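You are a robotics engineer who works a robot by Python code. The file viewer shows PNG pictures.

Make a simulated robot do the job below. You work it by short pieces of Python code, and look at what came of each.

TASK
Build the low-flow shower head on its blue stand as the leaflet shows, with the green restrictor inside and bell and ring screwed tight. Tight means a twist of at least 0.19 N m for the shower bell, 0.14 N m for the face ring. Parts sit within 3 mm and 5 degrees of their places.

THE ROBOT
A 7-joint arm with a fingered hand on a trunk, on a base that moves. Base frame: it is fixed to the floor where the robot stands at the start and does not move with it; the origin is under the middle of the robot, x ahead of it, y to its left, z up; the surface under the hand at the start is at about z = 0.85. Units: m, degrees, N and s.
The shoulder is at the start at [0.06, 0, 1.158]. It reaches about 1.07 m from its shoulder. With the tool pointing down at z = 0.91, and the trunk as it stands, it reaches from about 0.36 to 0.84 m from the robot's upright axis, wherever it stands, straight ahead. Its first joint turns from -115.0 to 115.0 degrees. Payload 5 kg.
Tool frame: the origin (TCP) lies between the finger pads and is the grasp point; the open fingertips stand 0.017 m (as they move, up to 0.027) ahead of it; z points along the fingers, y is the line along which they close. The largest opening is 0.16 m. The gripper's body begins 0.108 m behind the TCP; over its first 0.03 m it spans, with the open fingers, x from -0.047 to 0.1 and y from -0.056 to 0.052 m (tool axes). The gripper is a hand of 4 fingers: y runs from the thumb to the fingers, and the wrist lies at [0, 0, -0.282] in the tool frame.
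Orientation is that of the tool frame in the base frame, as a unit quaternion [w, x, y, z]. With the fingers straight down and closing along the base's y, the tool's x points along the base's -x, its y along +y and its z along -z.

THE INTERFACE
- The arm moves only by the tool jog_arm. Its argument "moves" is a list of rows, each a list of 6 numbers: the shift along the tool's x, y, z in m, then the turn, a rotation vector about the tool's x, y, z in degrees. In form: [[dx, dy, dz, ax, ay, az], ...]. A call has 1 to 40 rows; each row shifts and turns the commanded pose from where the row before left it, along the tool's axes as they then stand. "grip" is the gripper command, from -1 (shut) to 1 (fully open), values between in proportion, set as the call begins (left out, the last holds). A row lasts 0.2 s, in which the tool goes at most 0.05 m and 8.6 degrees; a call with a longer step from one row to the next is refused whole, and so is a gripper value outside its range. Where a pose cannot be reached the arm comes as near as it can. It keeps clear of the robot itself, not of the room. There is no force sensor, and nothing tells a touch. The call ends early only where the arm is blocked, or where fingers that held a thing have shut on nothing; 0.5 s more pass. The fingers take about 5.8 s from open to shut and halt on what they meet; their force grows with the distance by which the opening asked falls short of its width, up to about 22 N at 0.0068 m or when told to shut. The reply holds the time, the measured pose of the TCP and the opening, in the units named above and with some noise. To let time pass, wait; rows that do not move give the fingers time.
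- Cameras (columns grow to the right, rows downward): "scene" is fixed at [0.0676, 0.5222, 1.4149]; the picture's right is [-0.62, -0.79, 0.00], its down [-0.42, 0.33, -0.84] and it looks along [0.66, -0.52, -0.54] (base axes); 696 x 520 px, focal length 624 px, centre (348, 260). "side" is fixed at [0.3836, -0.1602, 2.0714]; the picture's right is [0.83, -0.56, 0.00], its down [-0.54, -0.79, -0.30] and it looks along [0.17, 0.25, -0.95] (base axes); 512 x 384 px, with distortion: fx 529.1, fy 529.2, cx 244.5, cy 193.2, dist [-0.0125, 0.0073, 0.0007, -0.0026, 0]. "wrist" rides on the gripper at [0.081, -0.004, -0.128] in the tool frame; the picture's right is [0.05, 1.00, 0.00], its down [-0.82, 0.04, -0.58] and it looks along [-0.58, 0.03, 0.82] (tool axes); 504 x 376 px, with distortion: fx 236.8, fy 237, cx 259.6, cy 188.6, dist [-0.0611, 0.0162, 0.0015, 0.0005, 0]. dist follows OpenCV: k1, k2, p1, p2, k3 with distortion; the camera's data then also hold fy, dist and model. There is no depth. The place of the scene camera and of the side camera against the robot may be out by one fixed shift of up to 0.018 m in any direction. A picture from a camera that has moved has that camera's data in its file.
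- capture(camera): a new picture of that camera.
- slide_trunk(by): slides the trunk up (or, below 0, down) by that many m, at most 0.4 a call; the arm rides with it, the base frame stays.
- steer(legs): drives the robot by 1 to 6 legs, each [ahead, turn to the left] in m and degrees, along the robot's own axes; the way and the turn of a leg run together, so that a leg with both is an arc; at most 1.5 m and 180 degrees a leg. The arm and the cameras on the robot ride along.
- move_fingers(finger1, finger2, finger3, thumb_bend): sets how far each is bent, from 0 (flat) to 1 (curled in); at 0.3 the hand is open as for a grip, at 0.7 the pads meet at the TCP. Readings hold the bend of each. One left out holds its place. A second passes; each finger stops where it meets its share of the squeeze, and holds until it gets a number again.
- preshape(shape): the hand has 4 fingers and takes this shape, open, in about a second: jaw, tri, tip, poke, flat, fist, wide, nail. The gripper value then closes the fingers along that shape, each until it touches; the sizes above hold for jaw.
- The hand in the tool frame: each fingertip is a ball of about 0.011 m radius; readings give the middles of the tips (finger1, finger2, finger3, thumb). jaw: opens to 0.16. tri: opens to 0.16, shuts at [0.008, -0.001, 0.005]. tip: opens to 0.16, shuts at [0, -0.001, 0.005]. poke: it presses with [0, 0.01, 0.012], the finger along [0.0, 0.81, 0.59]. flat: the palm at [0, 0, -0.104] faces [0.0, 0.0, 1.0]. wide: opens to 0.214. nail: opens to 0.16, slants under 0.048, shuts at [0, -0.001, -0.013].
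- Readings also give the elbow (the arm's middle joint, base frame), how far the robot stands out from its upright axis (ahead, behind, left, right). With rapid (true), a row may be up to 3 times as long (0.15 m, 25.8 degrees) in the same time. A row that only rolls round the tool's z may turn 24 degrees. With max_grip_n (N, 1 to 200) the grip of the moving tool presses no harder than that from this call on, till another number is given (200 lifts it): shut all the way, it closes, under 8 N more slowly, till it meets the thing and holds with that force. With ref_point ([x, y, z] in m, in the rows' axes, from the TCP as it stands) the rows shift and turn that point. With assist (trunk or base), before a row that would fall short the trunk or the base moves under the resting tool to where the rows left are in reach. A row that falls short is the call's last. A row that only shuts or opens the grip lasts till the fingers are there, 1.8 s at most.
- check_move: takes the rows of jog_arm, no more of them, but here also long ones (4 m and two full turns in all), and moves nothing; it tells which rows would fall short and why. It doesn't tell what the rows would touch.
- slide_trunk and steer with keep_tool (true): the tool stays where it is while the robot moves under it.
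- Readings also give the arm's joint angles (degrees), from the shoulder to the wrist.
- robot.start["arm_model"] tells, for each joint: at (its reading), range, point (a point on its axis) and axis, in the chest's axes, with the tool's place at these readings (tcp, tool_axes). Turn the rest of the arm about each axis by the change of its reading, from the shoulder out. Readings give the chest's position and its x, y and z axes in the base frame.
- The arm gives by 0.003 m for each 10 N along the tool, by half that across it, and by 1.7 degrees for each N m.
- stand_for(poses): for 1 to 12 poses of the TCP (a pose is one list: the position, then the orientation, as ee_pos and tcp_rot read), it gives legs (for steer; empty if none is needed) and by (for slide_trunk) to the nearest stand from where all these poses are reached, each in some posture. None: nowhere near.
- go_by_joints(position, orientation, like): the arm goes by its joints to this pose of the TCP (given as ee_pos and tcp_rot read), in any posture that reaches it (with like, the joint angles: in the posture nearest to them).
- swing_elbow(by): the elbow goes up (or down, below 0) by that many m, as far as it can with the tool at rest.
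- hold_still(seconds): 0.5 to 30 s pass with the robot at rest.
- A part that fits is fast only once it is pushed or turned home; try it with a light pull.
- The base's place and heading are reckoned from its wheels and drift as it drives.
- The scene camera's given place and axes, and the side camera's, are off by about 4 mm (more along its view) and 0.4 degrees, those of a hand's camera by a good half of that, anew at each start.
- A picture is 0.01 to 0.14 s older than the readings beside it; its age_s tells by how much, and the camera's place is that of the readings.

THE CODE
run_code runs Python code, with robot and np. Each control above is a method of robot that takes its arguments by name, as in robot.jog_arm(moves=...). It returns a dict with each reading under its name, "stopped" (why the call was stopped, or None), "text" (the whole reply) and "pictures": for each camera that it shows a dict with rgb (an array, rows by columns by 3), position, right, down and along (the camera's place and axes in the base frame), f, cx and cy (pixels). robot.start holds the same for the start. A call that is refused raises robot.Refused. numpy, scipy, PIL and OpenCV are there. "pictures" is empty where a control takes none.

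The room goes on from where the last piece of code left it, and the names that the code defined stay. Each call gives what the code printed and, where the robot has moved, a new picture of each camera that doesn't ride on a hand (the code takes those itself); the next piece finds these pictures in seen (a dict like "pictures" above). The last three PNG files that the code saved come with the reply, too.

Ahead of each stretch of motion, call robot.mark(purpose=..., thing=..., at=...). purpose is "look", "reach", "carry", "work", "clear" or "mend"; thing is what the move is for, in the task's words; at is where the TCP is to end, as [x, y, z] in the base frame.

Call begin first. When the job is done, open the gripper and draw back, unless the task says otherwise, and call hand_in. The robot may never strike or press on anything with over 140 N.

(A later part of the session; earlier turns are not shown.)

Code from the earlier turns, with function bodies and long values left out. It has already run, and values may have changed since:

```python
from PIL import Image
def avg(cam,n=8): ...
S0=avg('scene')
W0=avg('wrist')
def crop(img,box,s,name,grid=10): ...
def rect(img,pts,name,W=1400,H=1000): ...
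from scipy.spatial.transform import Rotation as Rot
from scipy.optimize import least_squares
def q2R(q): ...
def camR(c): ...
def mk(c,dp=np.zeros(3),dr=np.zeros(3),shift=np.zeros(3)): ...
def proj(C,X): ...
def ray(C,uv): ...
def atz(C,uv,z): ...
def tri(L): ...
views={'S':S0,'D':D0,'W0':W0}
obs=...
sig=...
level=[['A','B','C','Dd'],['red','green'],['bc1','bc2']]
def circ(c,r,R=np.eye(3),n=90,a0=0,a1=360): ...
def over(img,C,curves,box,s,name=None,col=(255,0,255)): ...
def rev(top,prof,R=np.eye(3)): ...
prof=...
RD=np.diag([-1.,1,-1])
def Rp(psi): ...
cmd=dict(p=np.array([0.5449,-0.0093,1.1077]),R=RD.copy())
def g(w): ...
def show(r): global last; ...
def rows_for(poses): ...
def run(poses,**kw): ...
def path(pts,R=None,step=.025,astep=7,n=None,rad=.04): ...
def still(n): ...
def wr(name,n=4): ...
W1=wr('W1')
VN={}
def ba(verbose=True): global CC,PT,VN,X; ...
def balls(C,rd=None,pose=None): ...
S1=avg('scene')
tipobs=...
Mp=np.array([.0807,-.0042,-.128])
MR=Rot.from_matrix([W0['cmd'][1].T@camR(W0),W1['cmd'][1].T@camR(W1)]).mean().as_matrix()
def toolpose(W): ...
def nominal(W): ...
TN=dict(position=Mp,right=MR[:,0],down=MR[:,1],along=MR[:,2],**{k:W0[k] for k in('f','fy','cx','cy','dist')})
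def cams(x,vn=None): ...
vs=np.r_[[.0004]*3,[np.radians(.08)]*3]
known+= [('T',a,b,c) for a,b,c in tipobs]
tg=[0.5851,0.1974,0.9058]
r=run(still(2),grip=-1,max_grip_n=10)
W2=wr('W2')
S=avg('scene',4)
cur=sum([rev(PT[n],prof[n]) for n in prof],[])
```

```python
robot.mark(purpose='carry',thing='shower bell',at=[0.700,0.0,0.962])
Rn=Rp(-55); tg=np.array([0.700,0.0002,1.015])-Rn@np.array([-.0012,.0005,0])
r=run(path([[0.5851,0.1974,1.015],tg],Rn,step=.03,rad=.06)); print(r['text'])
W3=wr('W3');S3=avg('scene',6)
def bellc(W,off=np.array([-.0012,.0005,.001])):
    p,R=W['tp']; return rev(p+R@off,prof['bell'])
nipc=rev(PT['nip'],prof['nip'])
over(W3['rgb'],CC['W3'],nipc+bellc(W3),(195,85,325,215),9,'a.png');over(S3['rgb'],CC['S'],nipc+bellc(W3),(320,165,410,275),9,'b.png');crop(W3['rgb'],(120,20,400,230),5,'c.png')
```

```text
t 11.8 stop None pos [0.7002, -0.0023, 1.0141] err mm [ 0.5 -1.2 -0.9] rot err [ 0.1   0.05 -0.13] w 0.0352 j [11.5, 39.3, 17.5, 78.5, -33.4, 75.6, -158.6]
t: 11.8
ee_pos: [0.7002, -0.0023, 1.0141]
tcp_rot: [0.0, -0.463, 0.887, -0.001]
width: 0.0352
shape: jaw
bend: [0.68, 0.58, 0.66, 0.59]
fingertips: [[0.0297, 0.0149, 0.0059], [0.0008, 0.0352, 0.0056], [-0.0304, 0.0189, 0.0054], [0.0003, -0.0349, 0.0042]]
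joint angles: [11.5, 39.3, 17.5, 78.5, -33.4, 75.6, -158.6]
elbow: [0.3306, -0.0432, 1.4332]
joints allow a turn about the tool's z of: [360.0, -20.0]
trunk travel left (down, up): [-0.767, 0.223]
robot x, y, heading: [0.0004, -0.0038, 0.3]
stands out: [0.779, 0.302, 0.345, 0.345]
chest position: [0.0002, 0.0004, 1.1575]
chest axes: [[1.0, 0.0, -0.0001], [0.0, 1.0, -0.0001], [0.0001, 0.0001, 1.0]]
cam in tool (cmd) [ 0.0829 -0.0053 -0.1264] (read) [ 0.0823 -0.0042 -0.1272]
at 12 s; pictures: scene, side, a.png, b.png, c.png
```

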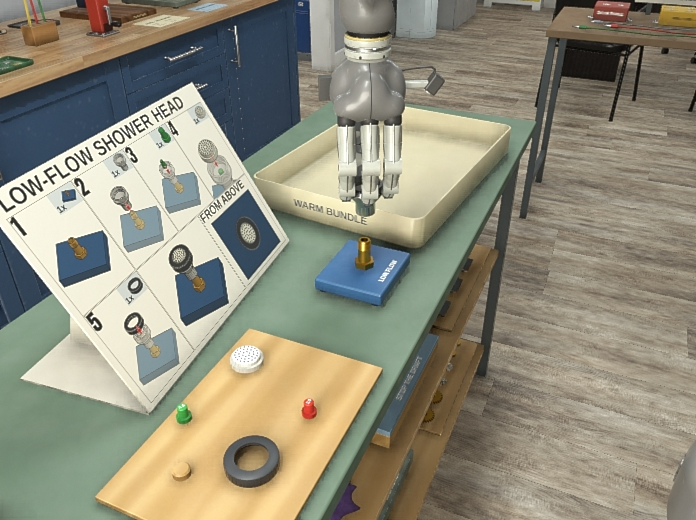

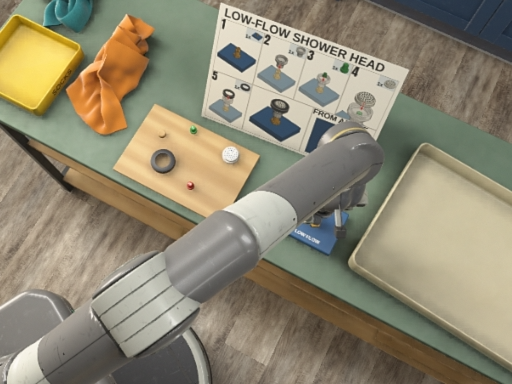

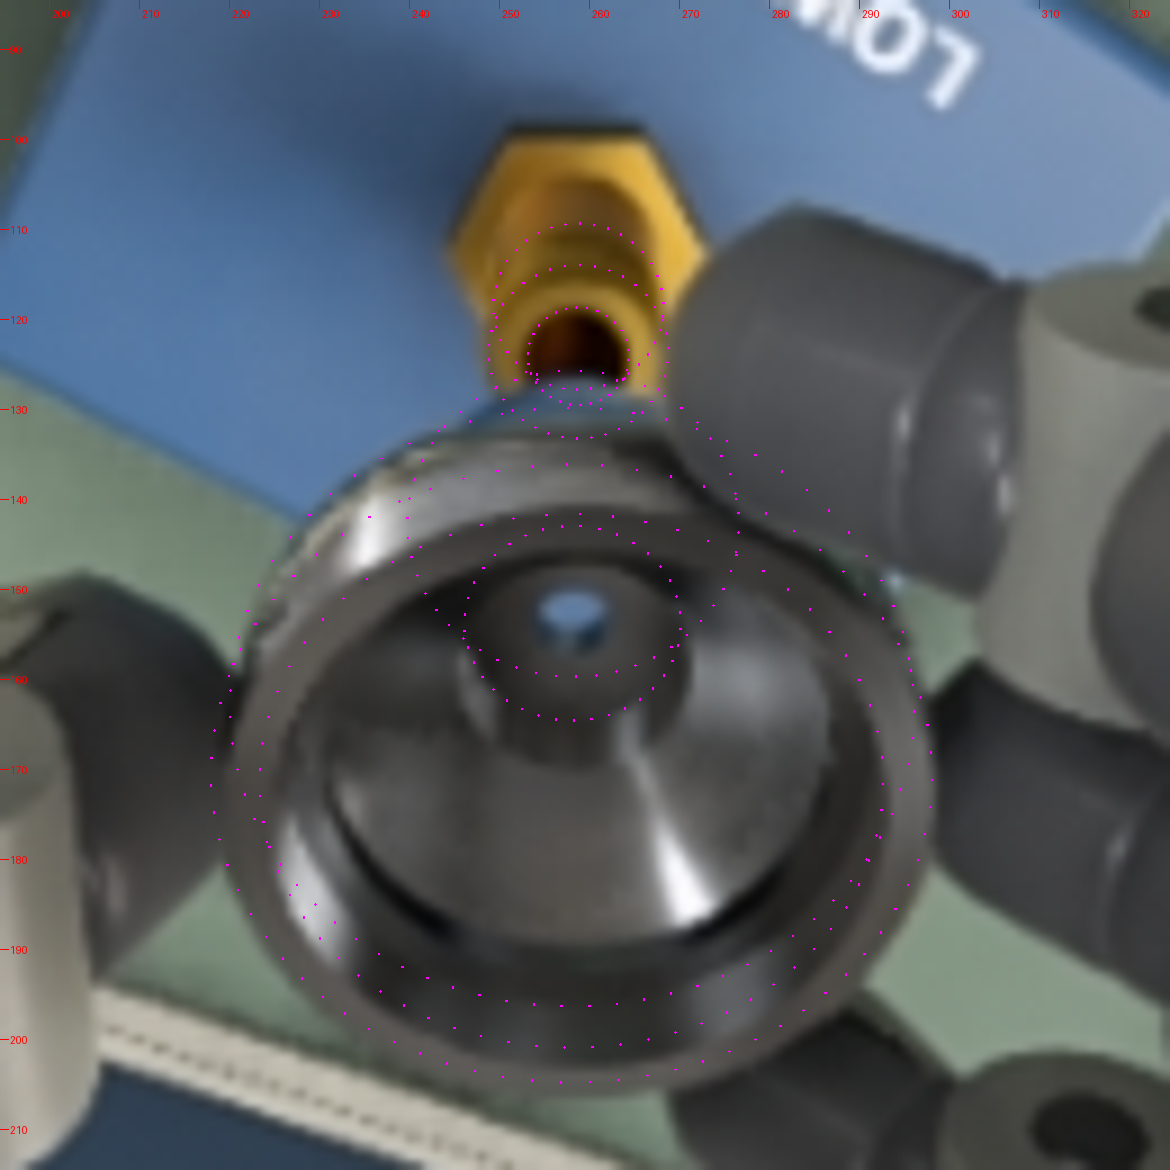

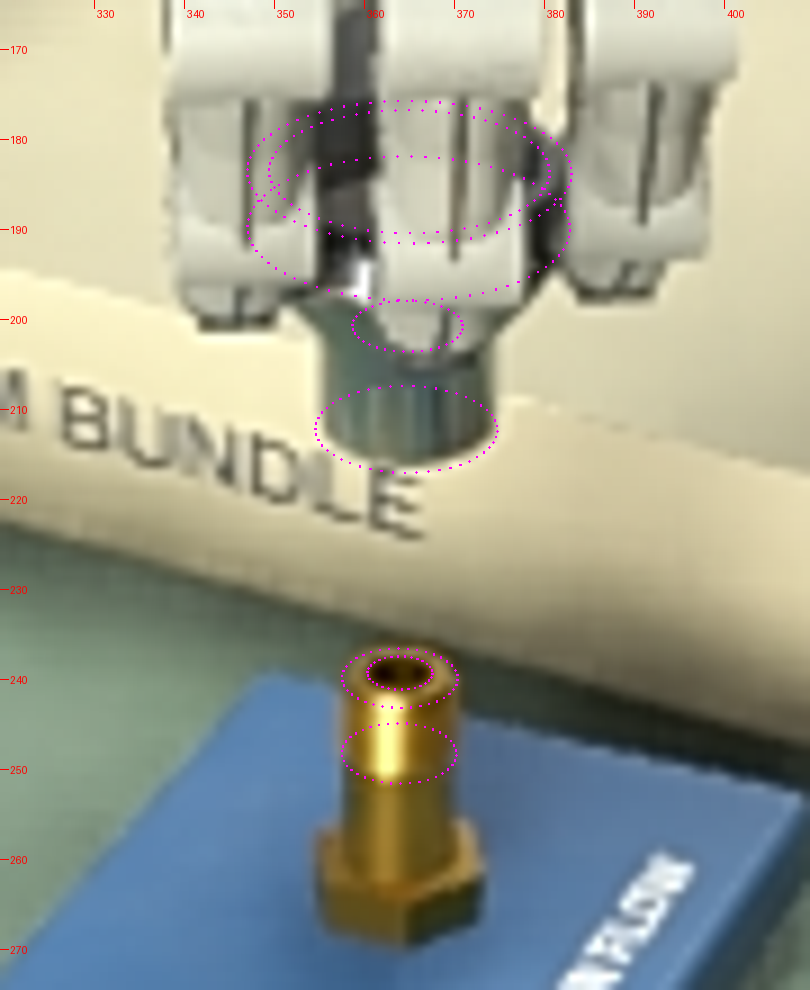

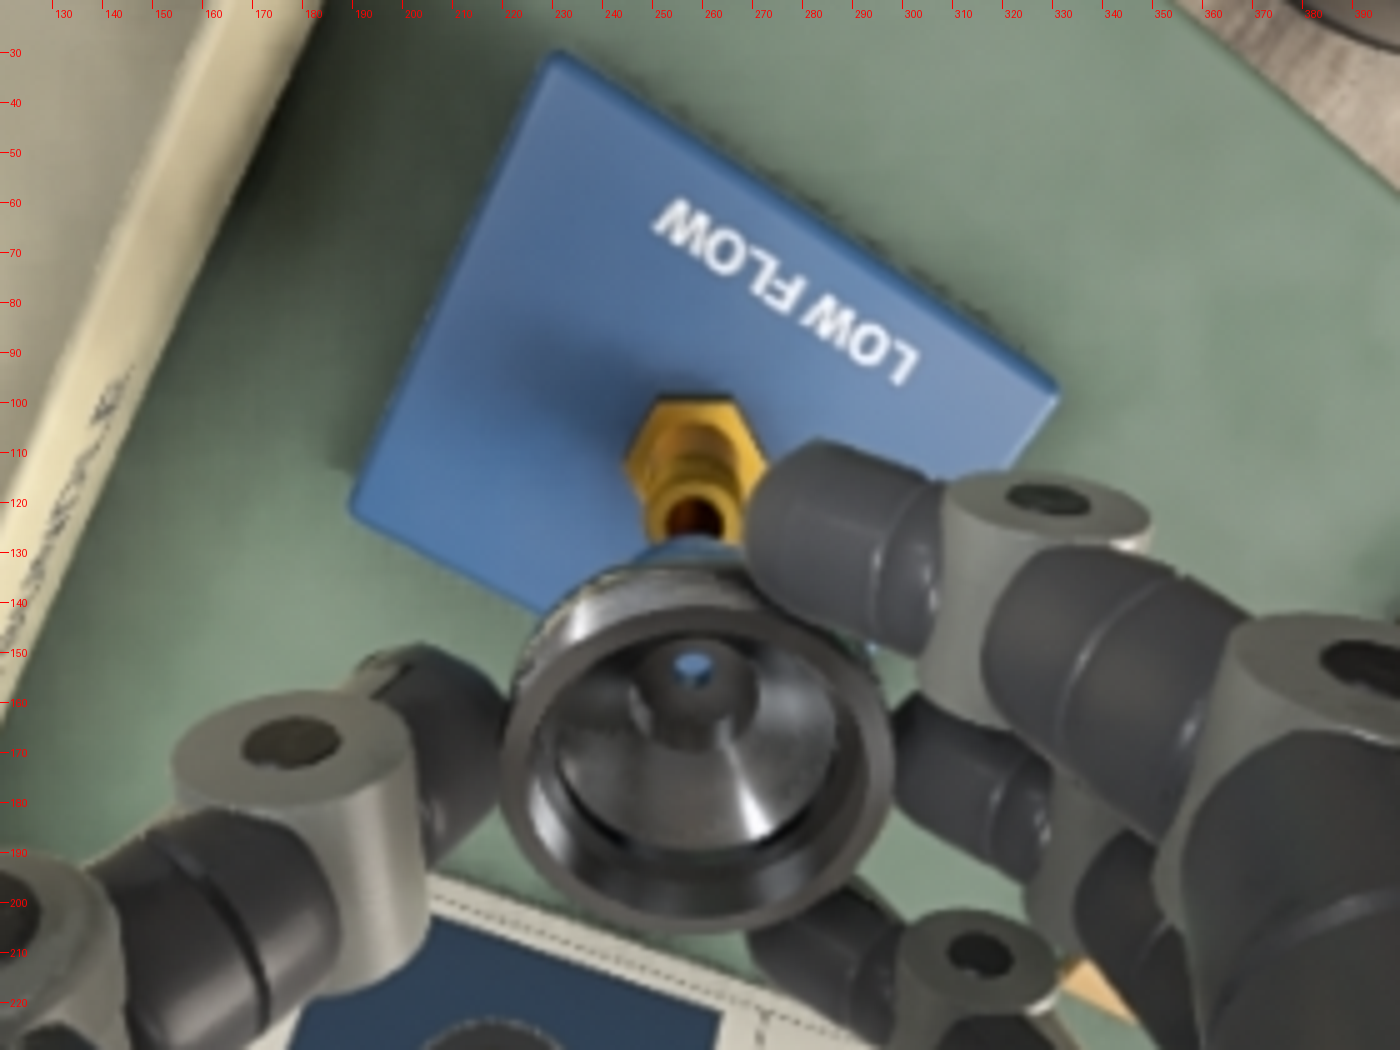

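```python
obs['nip']['W3']=(258.3,124.5)
tg=cmd['p']+cmd['R']@np.array([-.0007,.0003,0]); tg[2]=0.972
r=run(path([tg],n=5))
W4=wr('W4');S4=avg('scene',6)
prof['bell']=[(.0255,-.001),(.0215,0),(.0255,-.009),(.0142,-.046),(.009,-.028)]
stc=[np.linspace(PT[a],PT[b],40) for a,b in [('A','B'),('B','C'),('C','Dd'),('Dd','A')]]
over(W4['rgb'],CC['W4'],nipc+bellc(W4)+stc,(170,30,350,215),6,'a.png');over(S4['rgb'],CC['S'],nipc+bellc(W4),(330,195,400,275),12,'b.png');over(W3['rgb'],CC['W3'],nipc+bellc(W3)+stc,(170,20,350,215),6,'c.png')
```

```text
t 13.2 stop None pos [0.7004, -0.0001, 0.9718] err mm [ 0.5  0.2 -0.2] rot err [-0.05  0.1   0.08] w 0.0352 j [10.3, 41.9, 15.9, 80.3, -31.6, 69.9, -156.2]
cam in tool (cmd) [ 0.0797 -0.0044 -0.1283] (read) [ 0.0804 -0.0041 -0.1284]
at 13 s; pictures: scene, side, a.png, b.png, c.png
```

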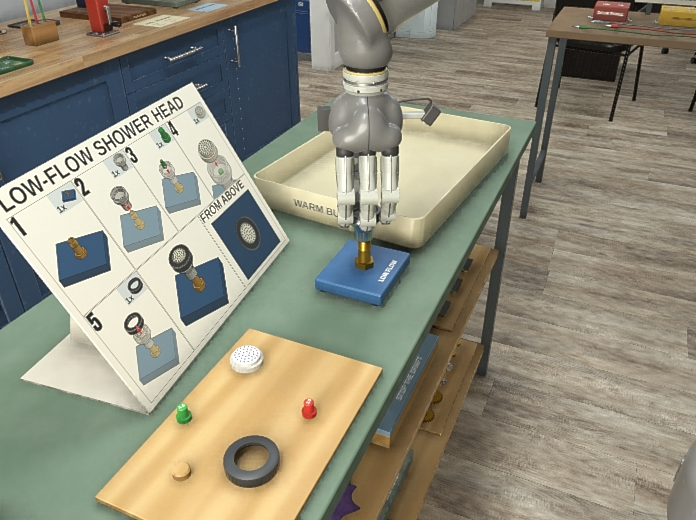

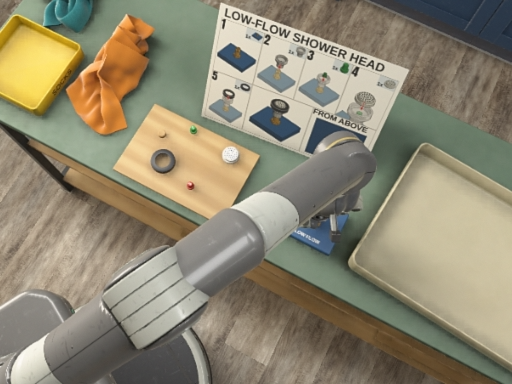

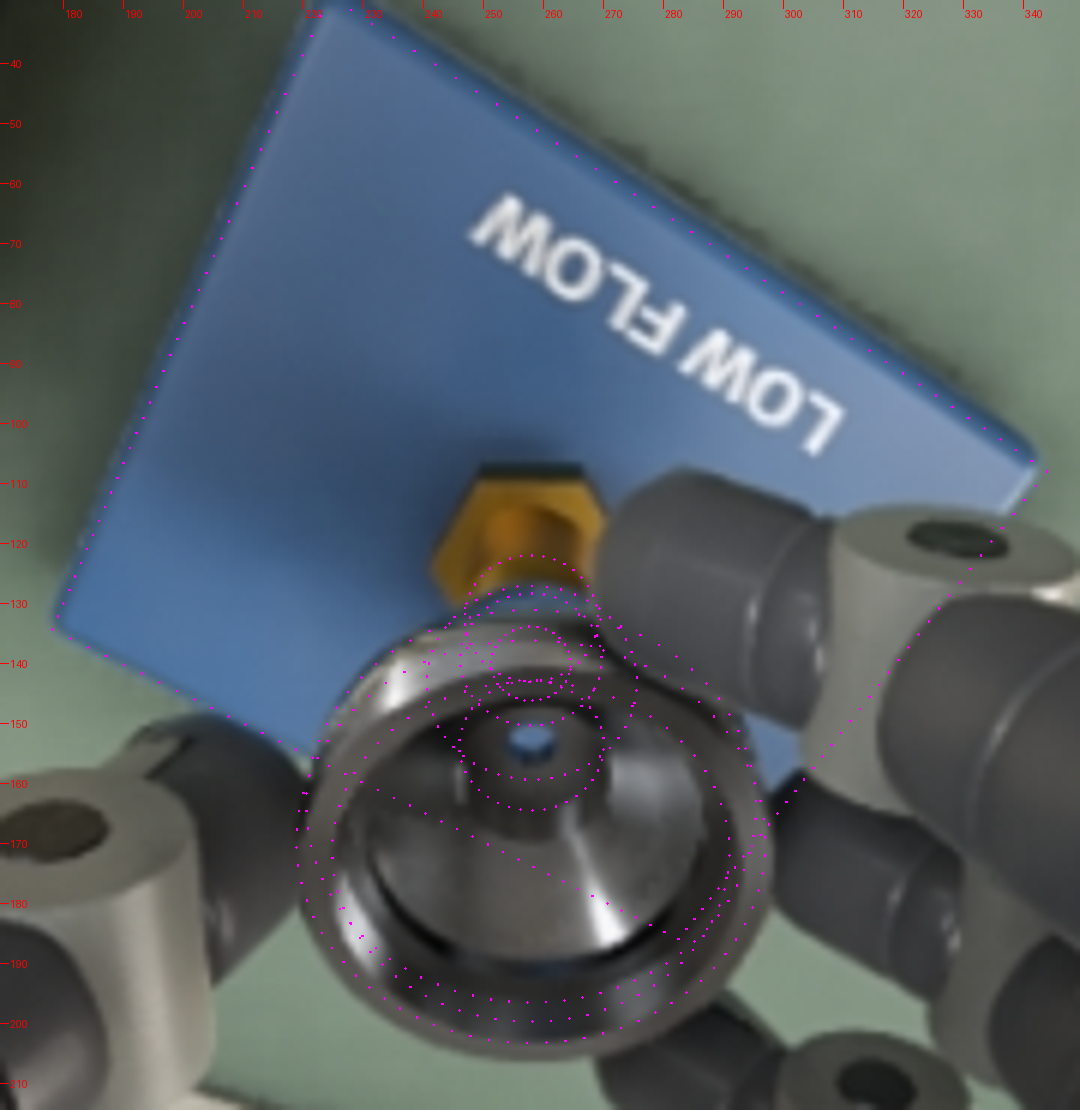

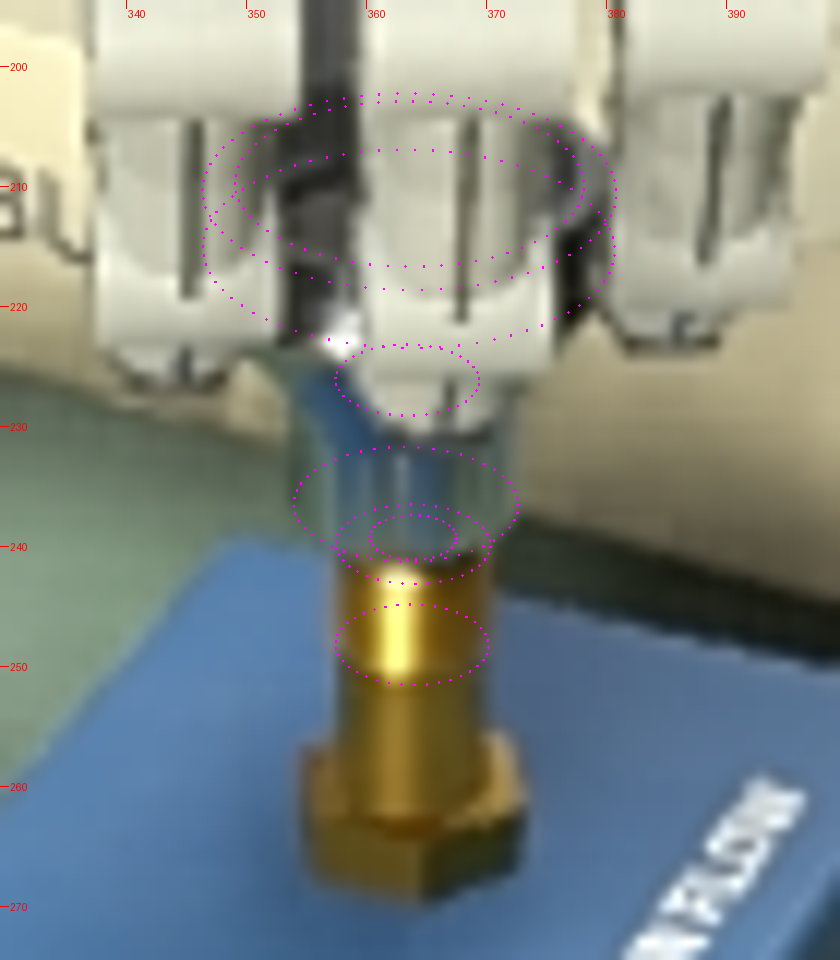

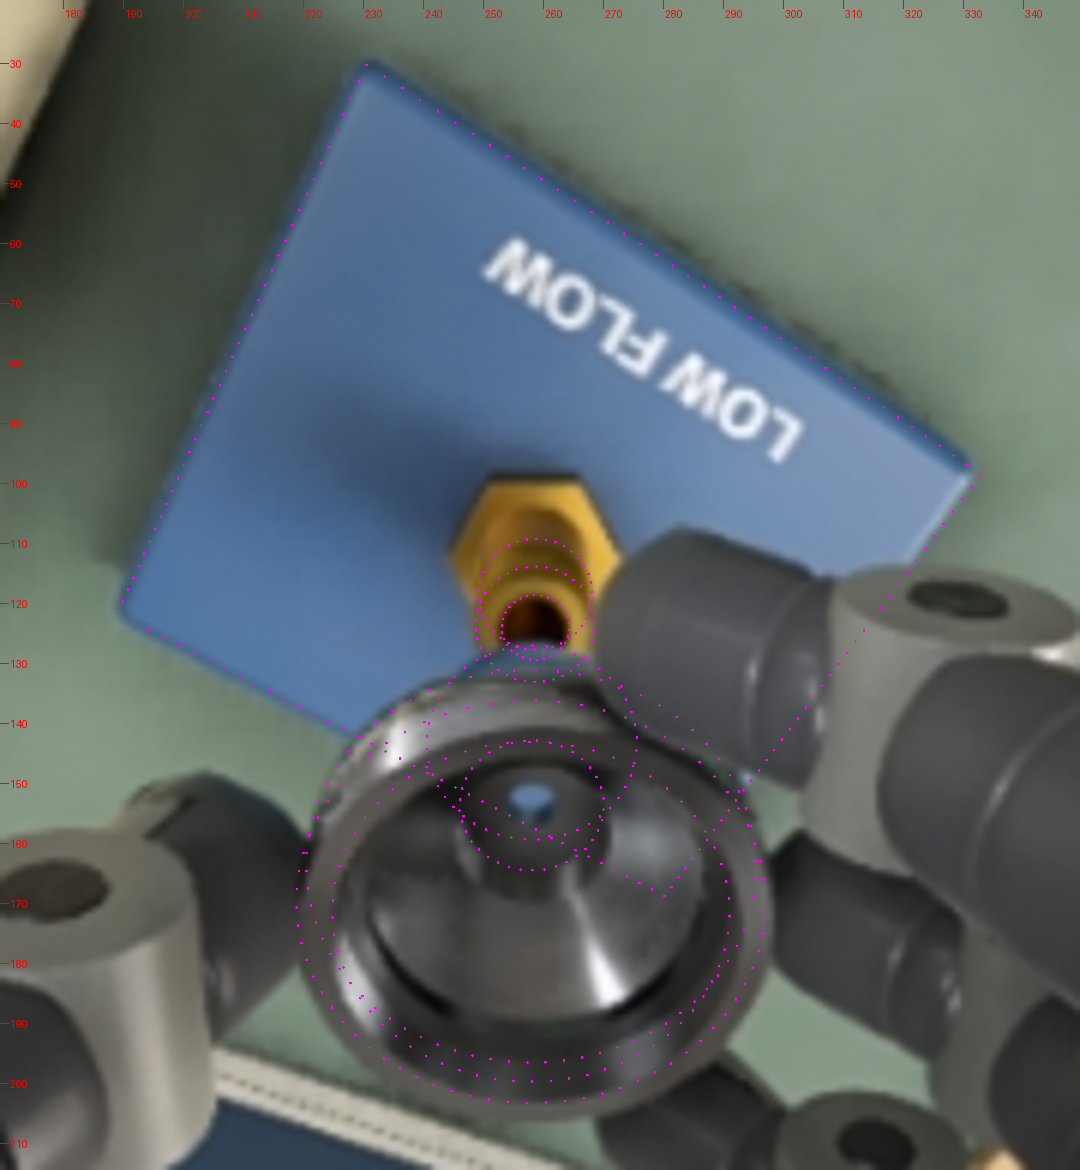

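```python
def toolpose(W):
    wc=W.get('wc',.25)
    Rc=camR(W)@MR.T; Rr=q2R(W['read']['tcp_rot'])
    R=Rot.from_matrix([W['cmd'][1],Rr,Rc]).mean(weights=[wc*3+1e-6,1,1]).as_matrix()
    p=(wc*W['cmd'][0]+np.array(W['read']['ee_pos'])+.25*(W['position']-R@Mp))/(wc+1.25)
    return p,R
for k,v in views.items(): v.pop('nom',None)
ba(False); print(PT['nip'],PT['bell'],X[12:18])
tg=cmd['p']+cmd['R']@np.array([.0008,0,0]); a=tg.copy(); a[2]=.970; tg[2]=0.9645
r=run(path([a,tg],n=5,rad=.001)); print(r['fingertips'])
W5=wr('W5');S5=avg('scene',6)
nipc=rev(PT['nip'],prof['nip'])
stc=[np.linspace(PT[a],PT[b],40) for a,b in [('A','B'),('B','C'),('C','Dd'),('Dd','A')]]
over(W5['rgb'],CC['W5'],bellc(W5)+stc,(170,30,350,215),6,'a.png');over(S5['rgb'],CC['S'],nipc+bellc(W5),(330,195,400,275),12,'b.png')
```

```text
[0.7008 0.0001 0.9193] [0.5854 0.1975 0.905 ] [ 0.0015  0.0023 -0.0012 -0.0022  0.001   0.0029]
t 14.6 stop None pos [0.6994, -0.0024, 0.9641] err mm [-0.  -1.4 -0.4] rot err [0.05 0.15 0.08] w 0.0352 j [10.4, 42.4, 15.9, 80.6, -31.5, 68.9, -155.9]
[[0.0297, 0.0149, 0.0059], [0.0008, 0.0352, 0.0056], [-0.0304, 0.0189, 0.0054], [0.0003, -0.0349, 0.0042]]
cam in tool (cmd) [ 0.0813 -0.0053 -0.1282] (read) [ 0.0805 -0.0047 -0.1284]
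at 15 s; pictures: scene, side, a.png, b.png
```

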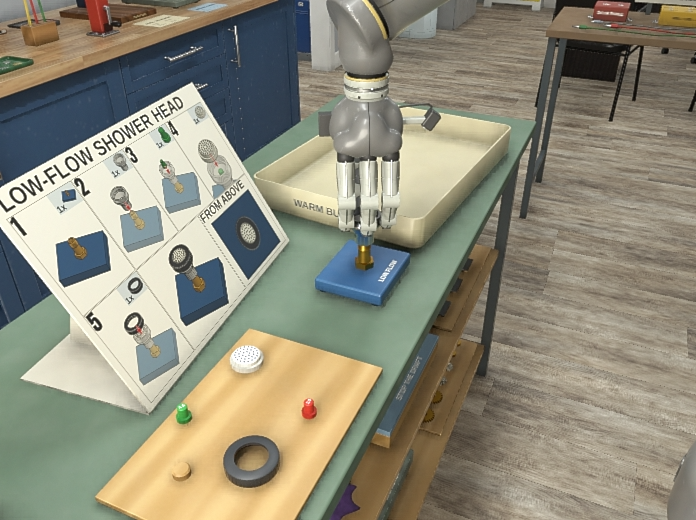

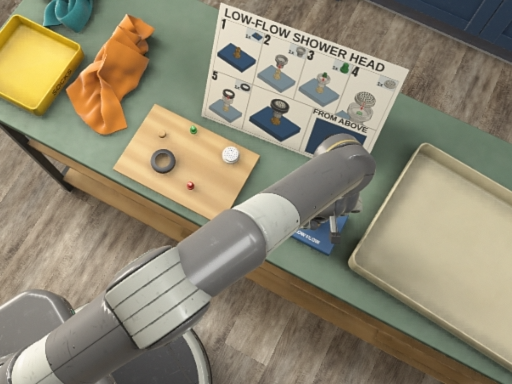

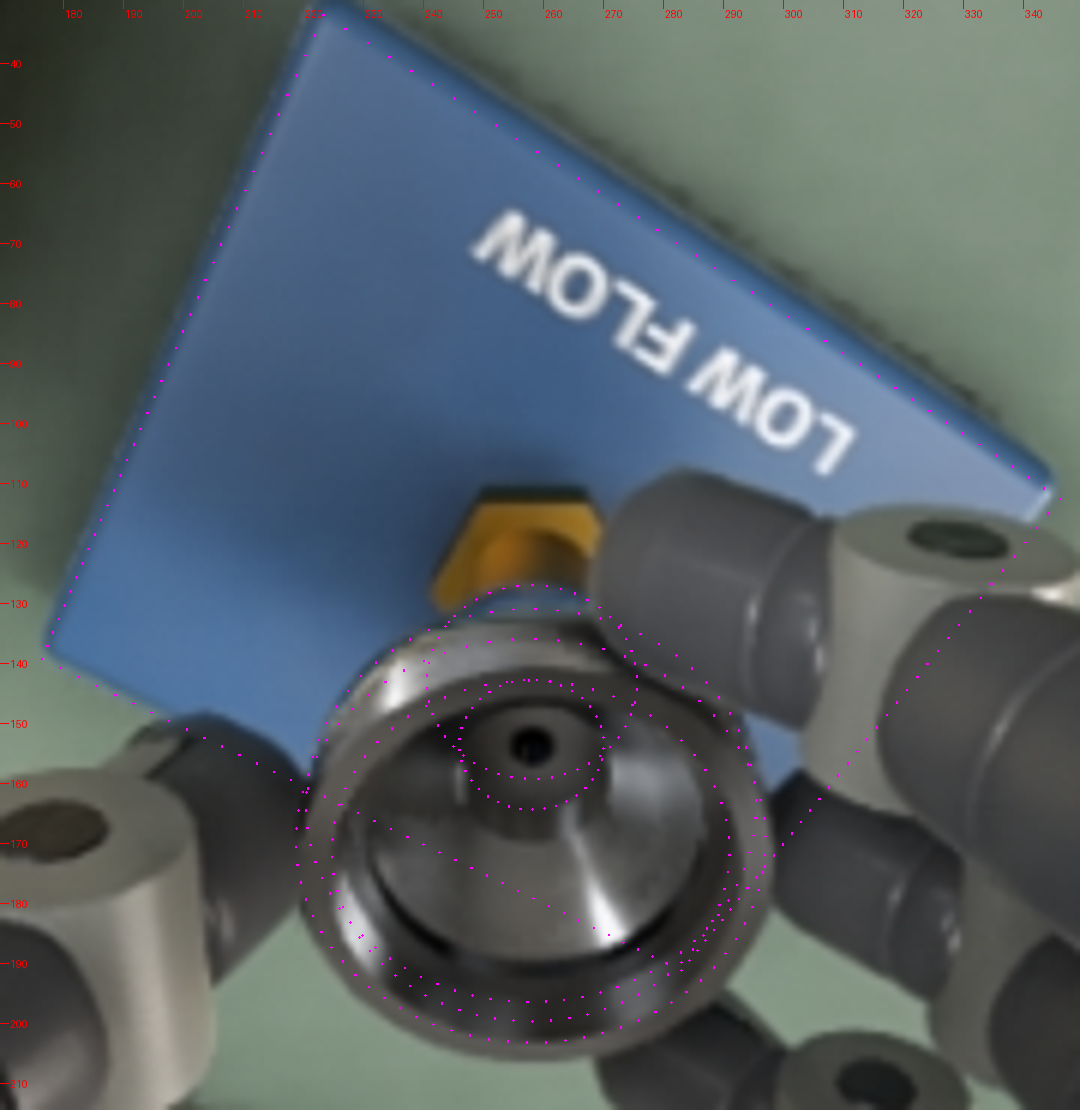

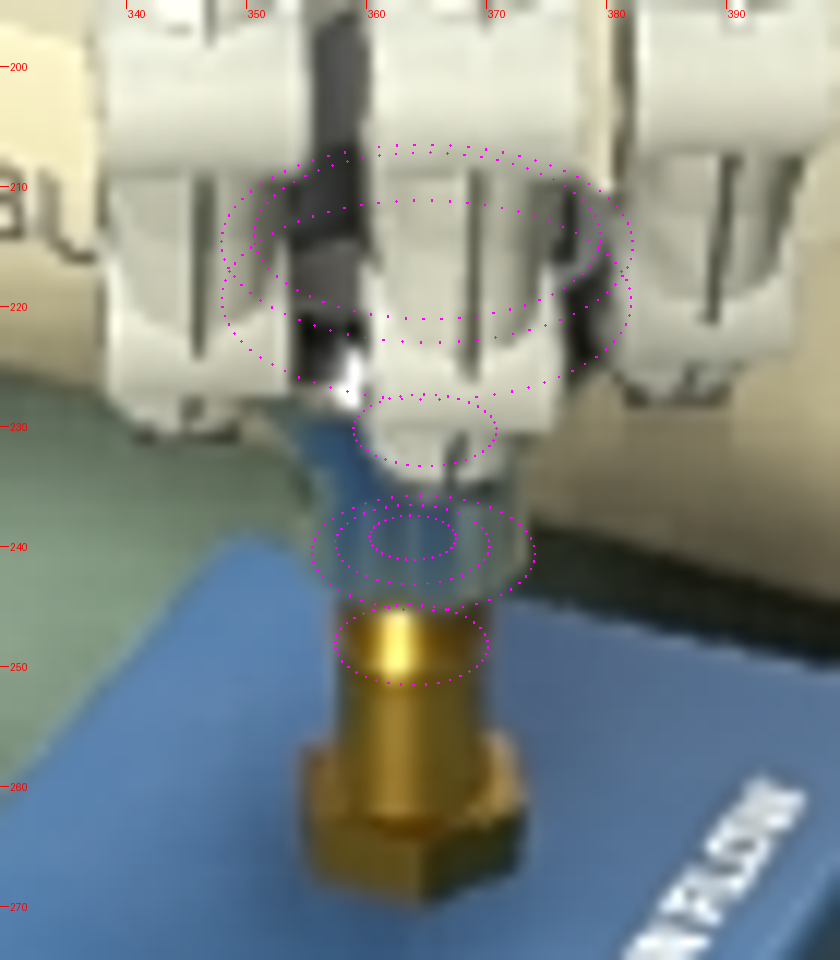

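```python
from scipy import ndimage as ndi
def gray(im): return im.astype(np.float32).mean(2)
def shift(A,B,box,guess=(0,0),sg=.7):
    a=ndi.gaussian_filter(gray(A),sg);b=ndi.spline_filter(ndi.gaussian_filter(gray(B),sg))
    vv,uu=np.mgrid[box[1]:box[3],box[0]:box[2]]; t=a[vv,uu].ravel(); t=(t-t.mean())/t.std()
    def f(x):
        s=ndi.map_coordinates(b,[vv.ravel()+x[1],uu.ravel()+x[0]],prefilter=False); return (s-s.mean())/s.std()-t
    G=[(guess[0]+i,guess[1]+j) for i in range(-3,4) for j in range(-3,4)]
    x0=min(G,key=lambda x:(f(x)**2).sum())
    s=least_squares(f,np.array(x0,float)+.01,diff_step=None,loss='soft_l1',f_scale=.3); return np.round(s.x,2),round(float(np.sqrt(np.mean(s.fun**2))),2)
print('S4->S5',shift(S4['rgb'],S5['rgb'],(342,160,395,218),(0,4)),'pred',proj(CC['S'],W5['cmd'][0]+[-.04,.03,.03])-proj(CC['S'],W4['cmd'][0]+[-.04,.03,.03]))
print('S3->S4',shift(S3['rgb'],S4['rgb'],(344,135,396,192),(-2,27)),'pred',proj(CC['S'],W4['cmd'][0]+[-.04,.03,.03])-proj(CC['S'],W3['cmd'][0]+[-.04,.03,.03]))
tg=cmd['p'].copy(); tg[2]=0.9605
r=run(path([tg],n=3)); print(r['fingertips'])
W6=wr('W6');S6=avg('scene',6)
print('S5->S6',shift(S5['rgb'],S6['rgb'],(342,165,395,222),(0,2)),'pred',proj(CC['S'],W6['cmd'][0]+[-.04,.03,.03])-proj(CC['S'],W5['cmd'][0]+[-.04,.03,.03]))
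print('bell in hand',shift(W5['rgb'],W6['rgb'],(225,145,292,205)),shift(W4['rgb'],W5['rgb'],(225,160,292,205)))
over(W6['rgb'],CC['W6'],stc,(170,30,350,215),5,'a.png');over(S6['rgb'],CC['S'],nipc,(330,195,400,275),10,'b.png')
```

```text
S4->S5 (array([0.7 , 4.67]), 0.17) pred [[0.5111 4.756 ]]
S3->S4 (array([-2.14, 28.48]), 0.28) pred [[-0.8629 28.37  ]]
t 15.4 stop None pos [0.6998, -0.0007, 0.961] err mm [0.4 0.3 0.5] rot err [0.   0.   0.08] w 0.0353 j [10.5, 42.7, 15.9, 80.8, -31.4, 68.4, -155.7]
[[0.0297, 0.0149, 0.0059], [0.0008, 0.0352, 0.0056], [-0.0304, 0.0189, 0.0054], [0.0003, -0.0349, 0.0042]]
cam in tool (cmd) [ 0.0811 -0.0052 -0.1277] (read) [ 0.0816 -0.0051 -0.1272]
S5->S6 (array([0.4 , 2.54]), 0.2) pred [[-0.034   2.5277]]
bell in hand (array([0.23, 0.02]), 0.31) (array([ 0., -0.]), 0.05)
at 15 s; pictures: scene, side, a.png, b.png
```

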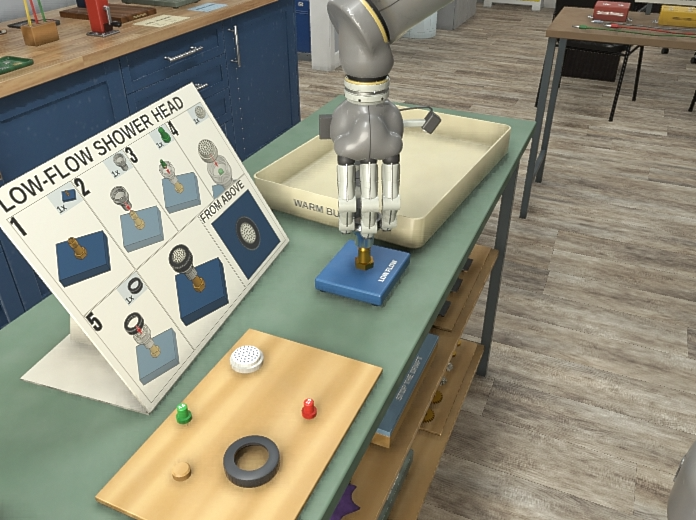

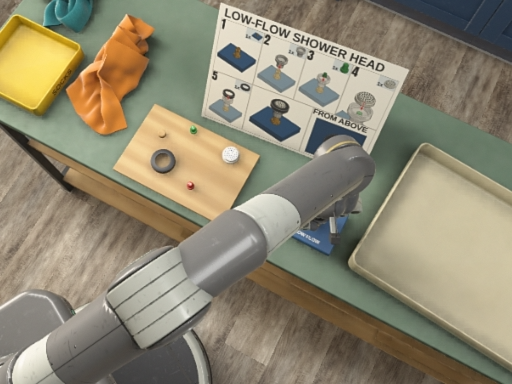

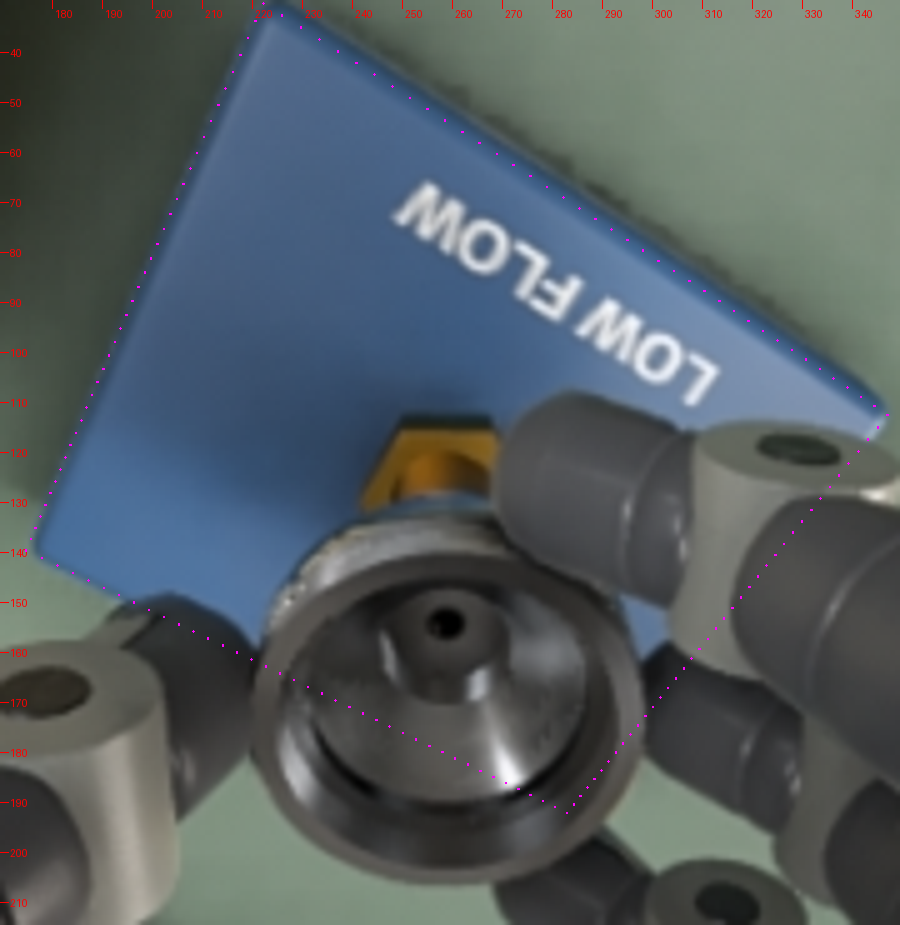

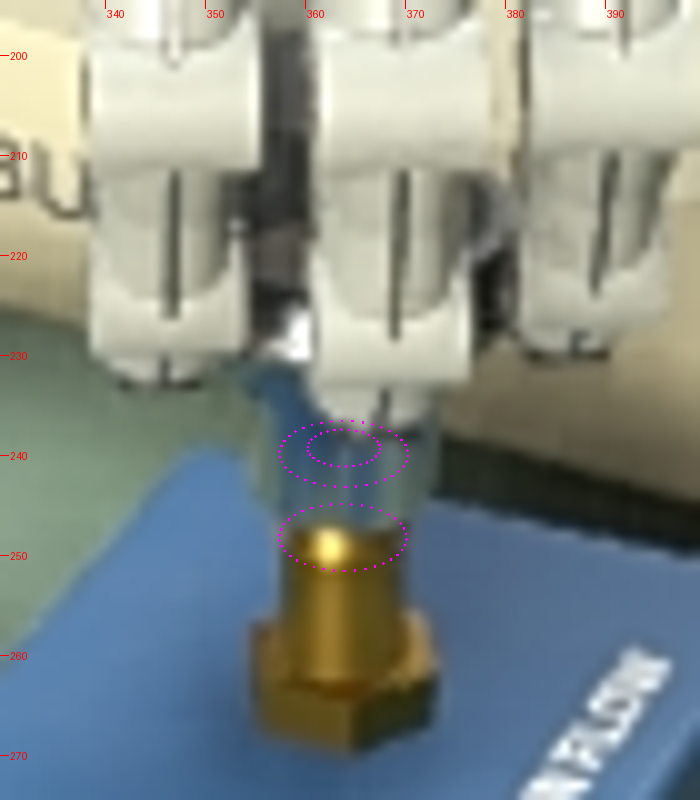

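```python
tg=cmd['p'].copy(); tg[2]=0.9575
r=run(path([tg],n=2)); print(r['fingertips'])
W7=wr('W7');S7=avg('scene',6)
print('S6->S7',shift(S6['rgb'],S7['rgb'],(342,167,395,224),(0,2)),'pred',proj(CC['S'],W7['cmd'][0]+[-.04,.03,.03])-proj(CC['S'],W6['cmd'][0]+[-.04,.03,.03]))
print('bell in hand',shift(W6['rgb'],W7['rgb'],(225,145,292,205)))
over(W7['rgb'],CC['W7'],stc,(170,30,350,215),5,'a.png');over(S7['rgb'],CC['S'],nipc,(330,195,400,275),10,'b.png')
```

```text
t 16.1 stop None pos [0.7005, -0.0012, 0.9597] err mm [ 1.1 -0.2  2.2] rot err [0.   0.   0.08] w 0.0353 j [10.5, 42.8, 15.9, 80.8, -31.4, 68.3, -155.7]
[[0.0297, 0.0149, 0.0059], [0.0008, 0.0352, 0.0056], [-0.0304, 0.0189, 0.0054], [0.0003, -0.0349, 0.0042]]
cam in tool (cmd) [ 0.081  -0.0036 -0.1294] (read) [ 0.0814 -0.0027 -0.1272]
S6->S7 (array([-0.03,  0.34]), 0.07) pred [[-0.0254  1.8876]]
bell in hand (array([0.03, 0.43]), 0.16)
at 16 s; pictures: scene, side, a.png, b.png
```

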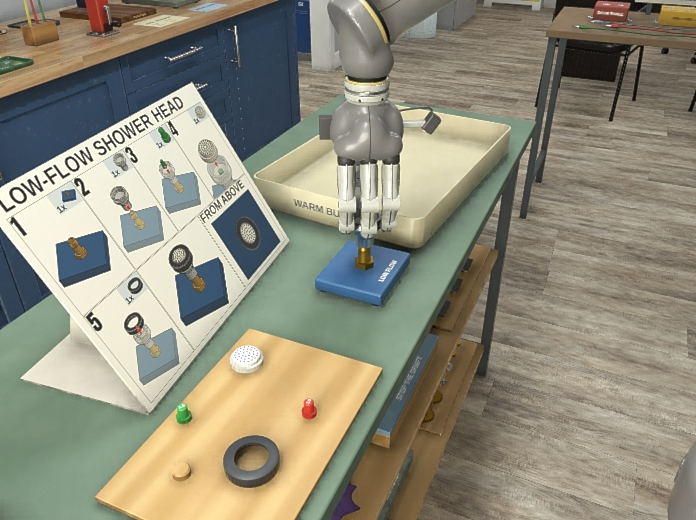

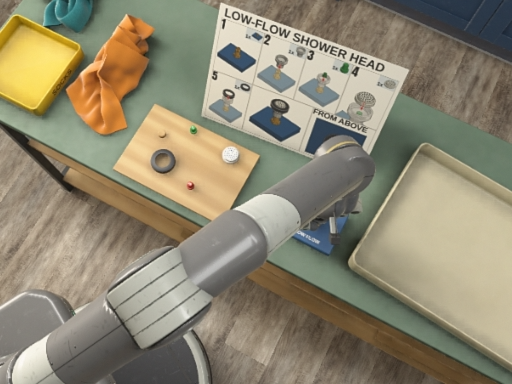

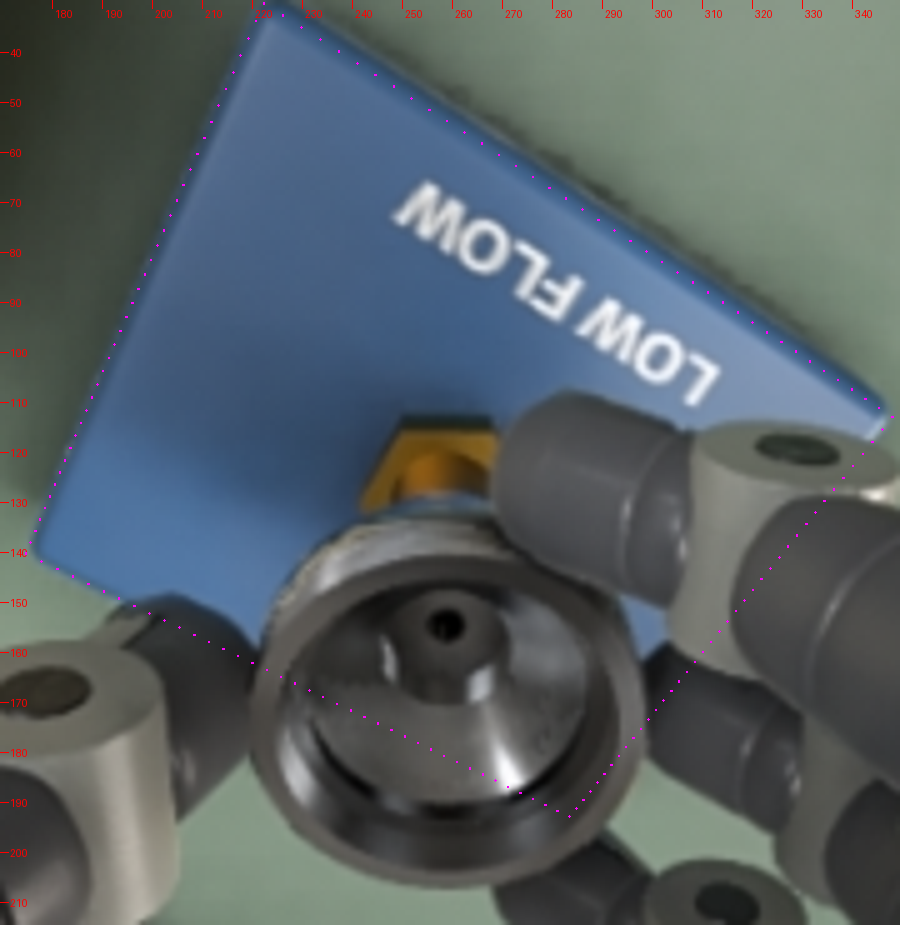

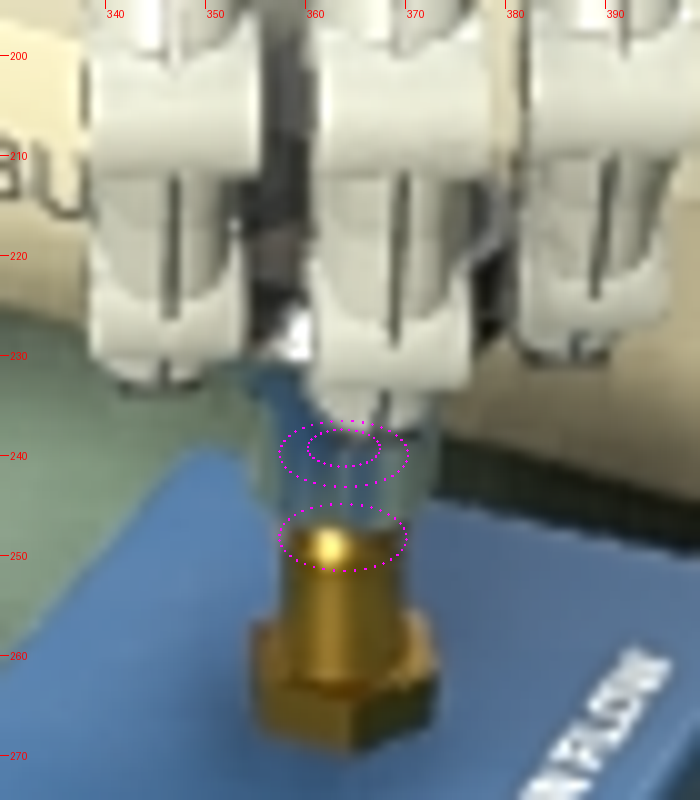

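```python
def roll(deg,ref=(0,0,0),step=16,**kw):
    n=int(np.ceil(abs(deg)/step)); ref=np.array(ref,float)
    if np.any(ref): kw['ref_point']=[float(a) for a in ref]
    r=robot.jog_arm(moves=[[0,0,0,0,0,deg/n]]*n,**kw)
    c=cmd['p']+cmd['R']@ref; cmd['R']=cmd['R']@Rot.from_euler('z',deg,degrees=True).as_matrix(); cmd['p']=c-cmd['R']@ref
    show(r)
    if r['stopped']: print(r['text'])
    return r
def standmove(S): return shift(S0['rgb'],S['rgb'],(310,272,335,295))[0],shift(S0['rgb'],S['rgb'],(368,285,392,310))[0]
robot.mark(purpose='work',thing='shower bell',at=[0.700,0.0,0.957])
bref=(-.0013,.0007,0)
r=roll(160,bref); print(r['fingertips'],r.get("joints allow a turn about the tool's z of"))
W8=wr('W8');S8=avg('scene',6)
print('bell in hand',shift(W7['rgb'],W8['rgb'],(225,145,292,205)),'stand',standmove(S8))
over(W8['rgb'],CC['W8'],stc,(170,30,350,215),5,'a.png');over(S8['rgb'],CC['S'],nipc,(330,195,400,275),10,'b.png')
```

```text
t 18.4 stop None pos [0.6985, 0.0014, 0.9602] err mm [-0.8 -0.5  2.7] rot err [-0.11 -0.23  0.11] w 0.0356 j [-12.8, 43.2, -19.3, 80.9, -3.7, 68.5, -13.2]
[[0.0299, 0.0134, 0.0059], [0.0008, 0.0352, 0.0056], [-0.0304, 0.0189, 0.0054], [0.0003, -0.0349, 0.0042]] [260.0, -180.0]
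cam in tool (cmd) [ 0.0807 -0.0025 -0.1292] (read) [ 0.0809 -0.0018 -0.1268]
bell in hand (array([-0.63,  0.3 ]), 0.75) stand (array([0.26, 0.93]), array([-0.11,  0.26]))
at 18 s; pictures: scene, side, a.png, b.png
```

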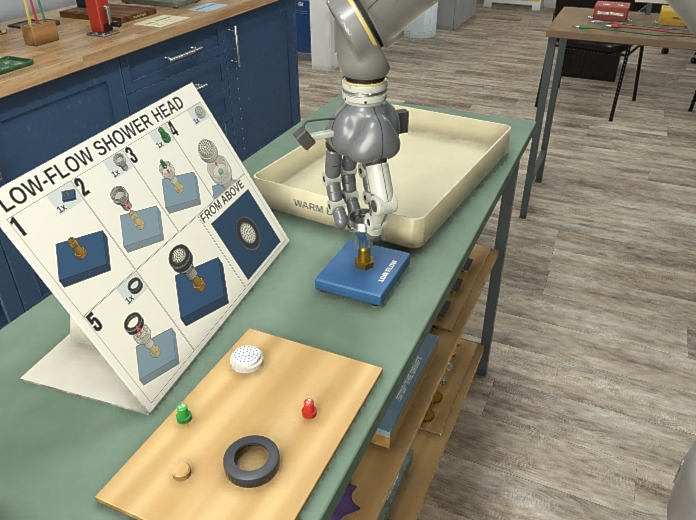

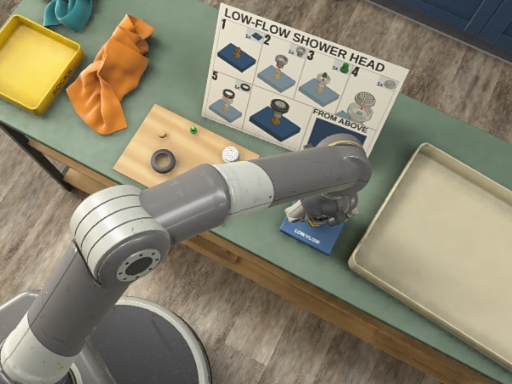

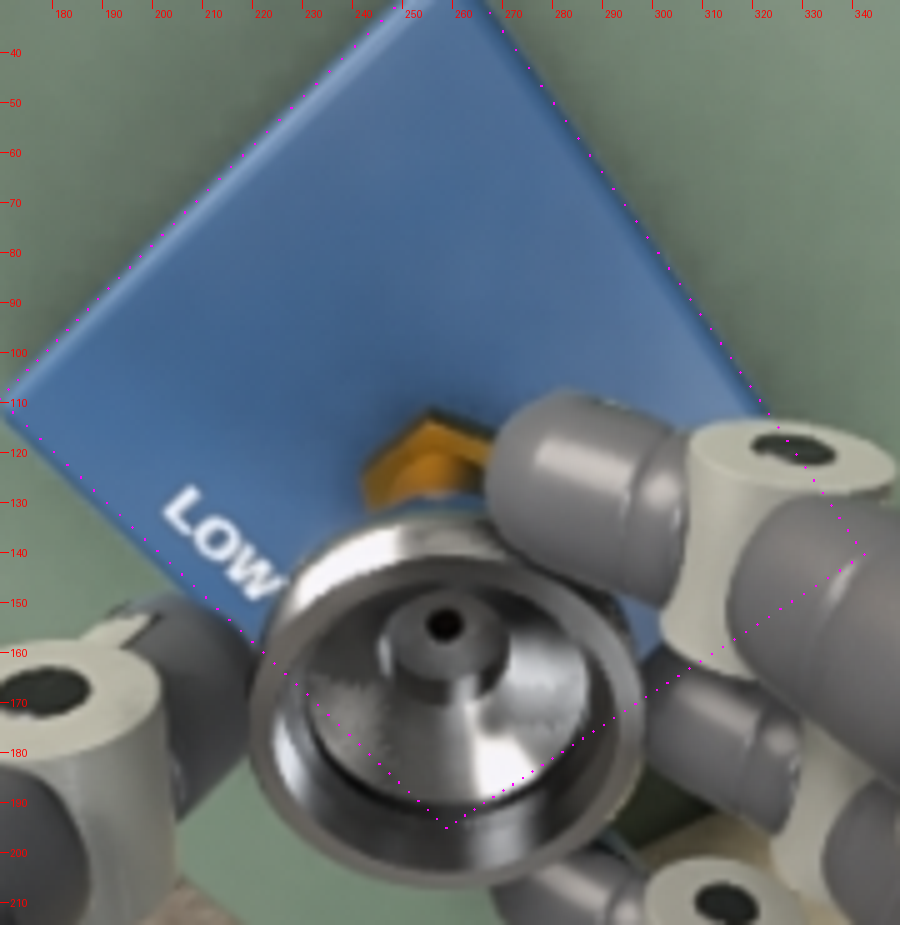

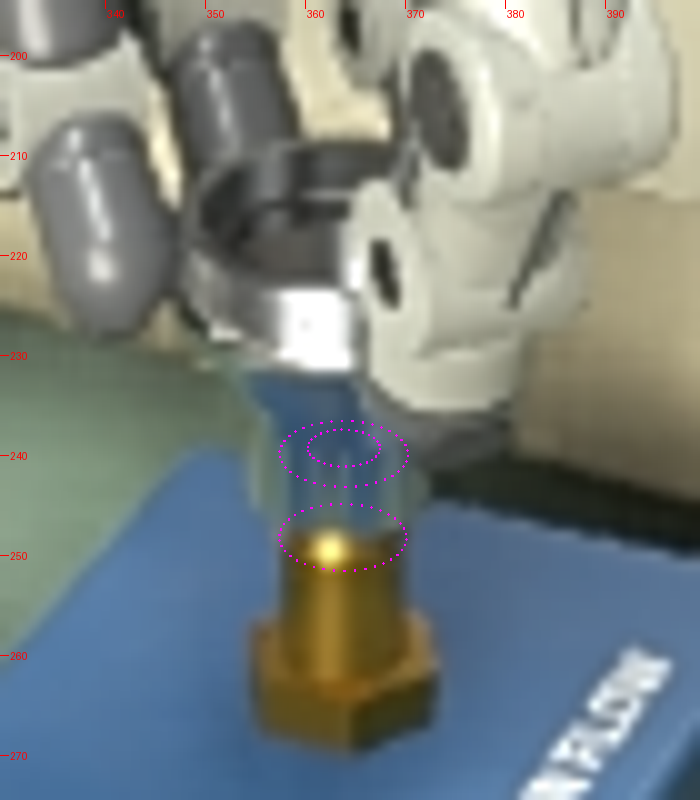

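```python
def neck(S):
    im=S['rgb'].astype(float); p=(im[238:256,360:367,0]-im[238:256,360:367,2]).mean(1)
    i=np.argmax(p>35); return round(238+i-1+(35-p[i-1])/(p[i]-p[i-1]),2)
def standmove(S): return [shift(S0['rgb'],S['rgb'],b)[0].tolist() for b in [(376,257,398,284),(353,260,375,272)]]
for n_,S in [('5',S5),('6',S6),('7',S7),('8',S8)]: print(n_,neck(S),standmove(S))
def side_by(ims,name):
    w=sum(i.width for i in ims);o=Image.new('RGB',(w,max(i.height for i in ims)));x=0
    for i in ims: o.paste(i,(x,0));x+=i.width
    o.save(name)
side_by([over(S['rgb'],CC['S'],stc,(305,225,420,315),6) for S in (S7,S8)],'a.png')
```

```text
5 245.22 [[0.01, 0.14], [0.0, -0.02]]
6 247.38 [[0.03, 0.13], [0.03, -0.01]]
7 247.39 [[0.03, 0.13], [0.03, -0.01]]
8 247.91 [[-0.03, 0.17], [0.12, -0.1]]
at 18 s; pictures: a.png
```

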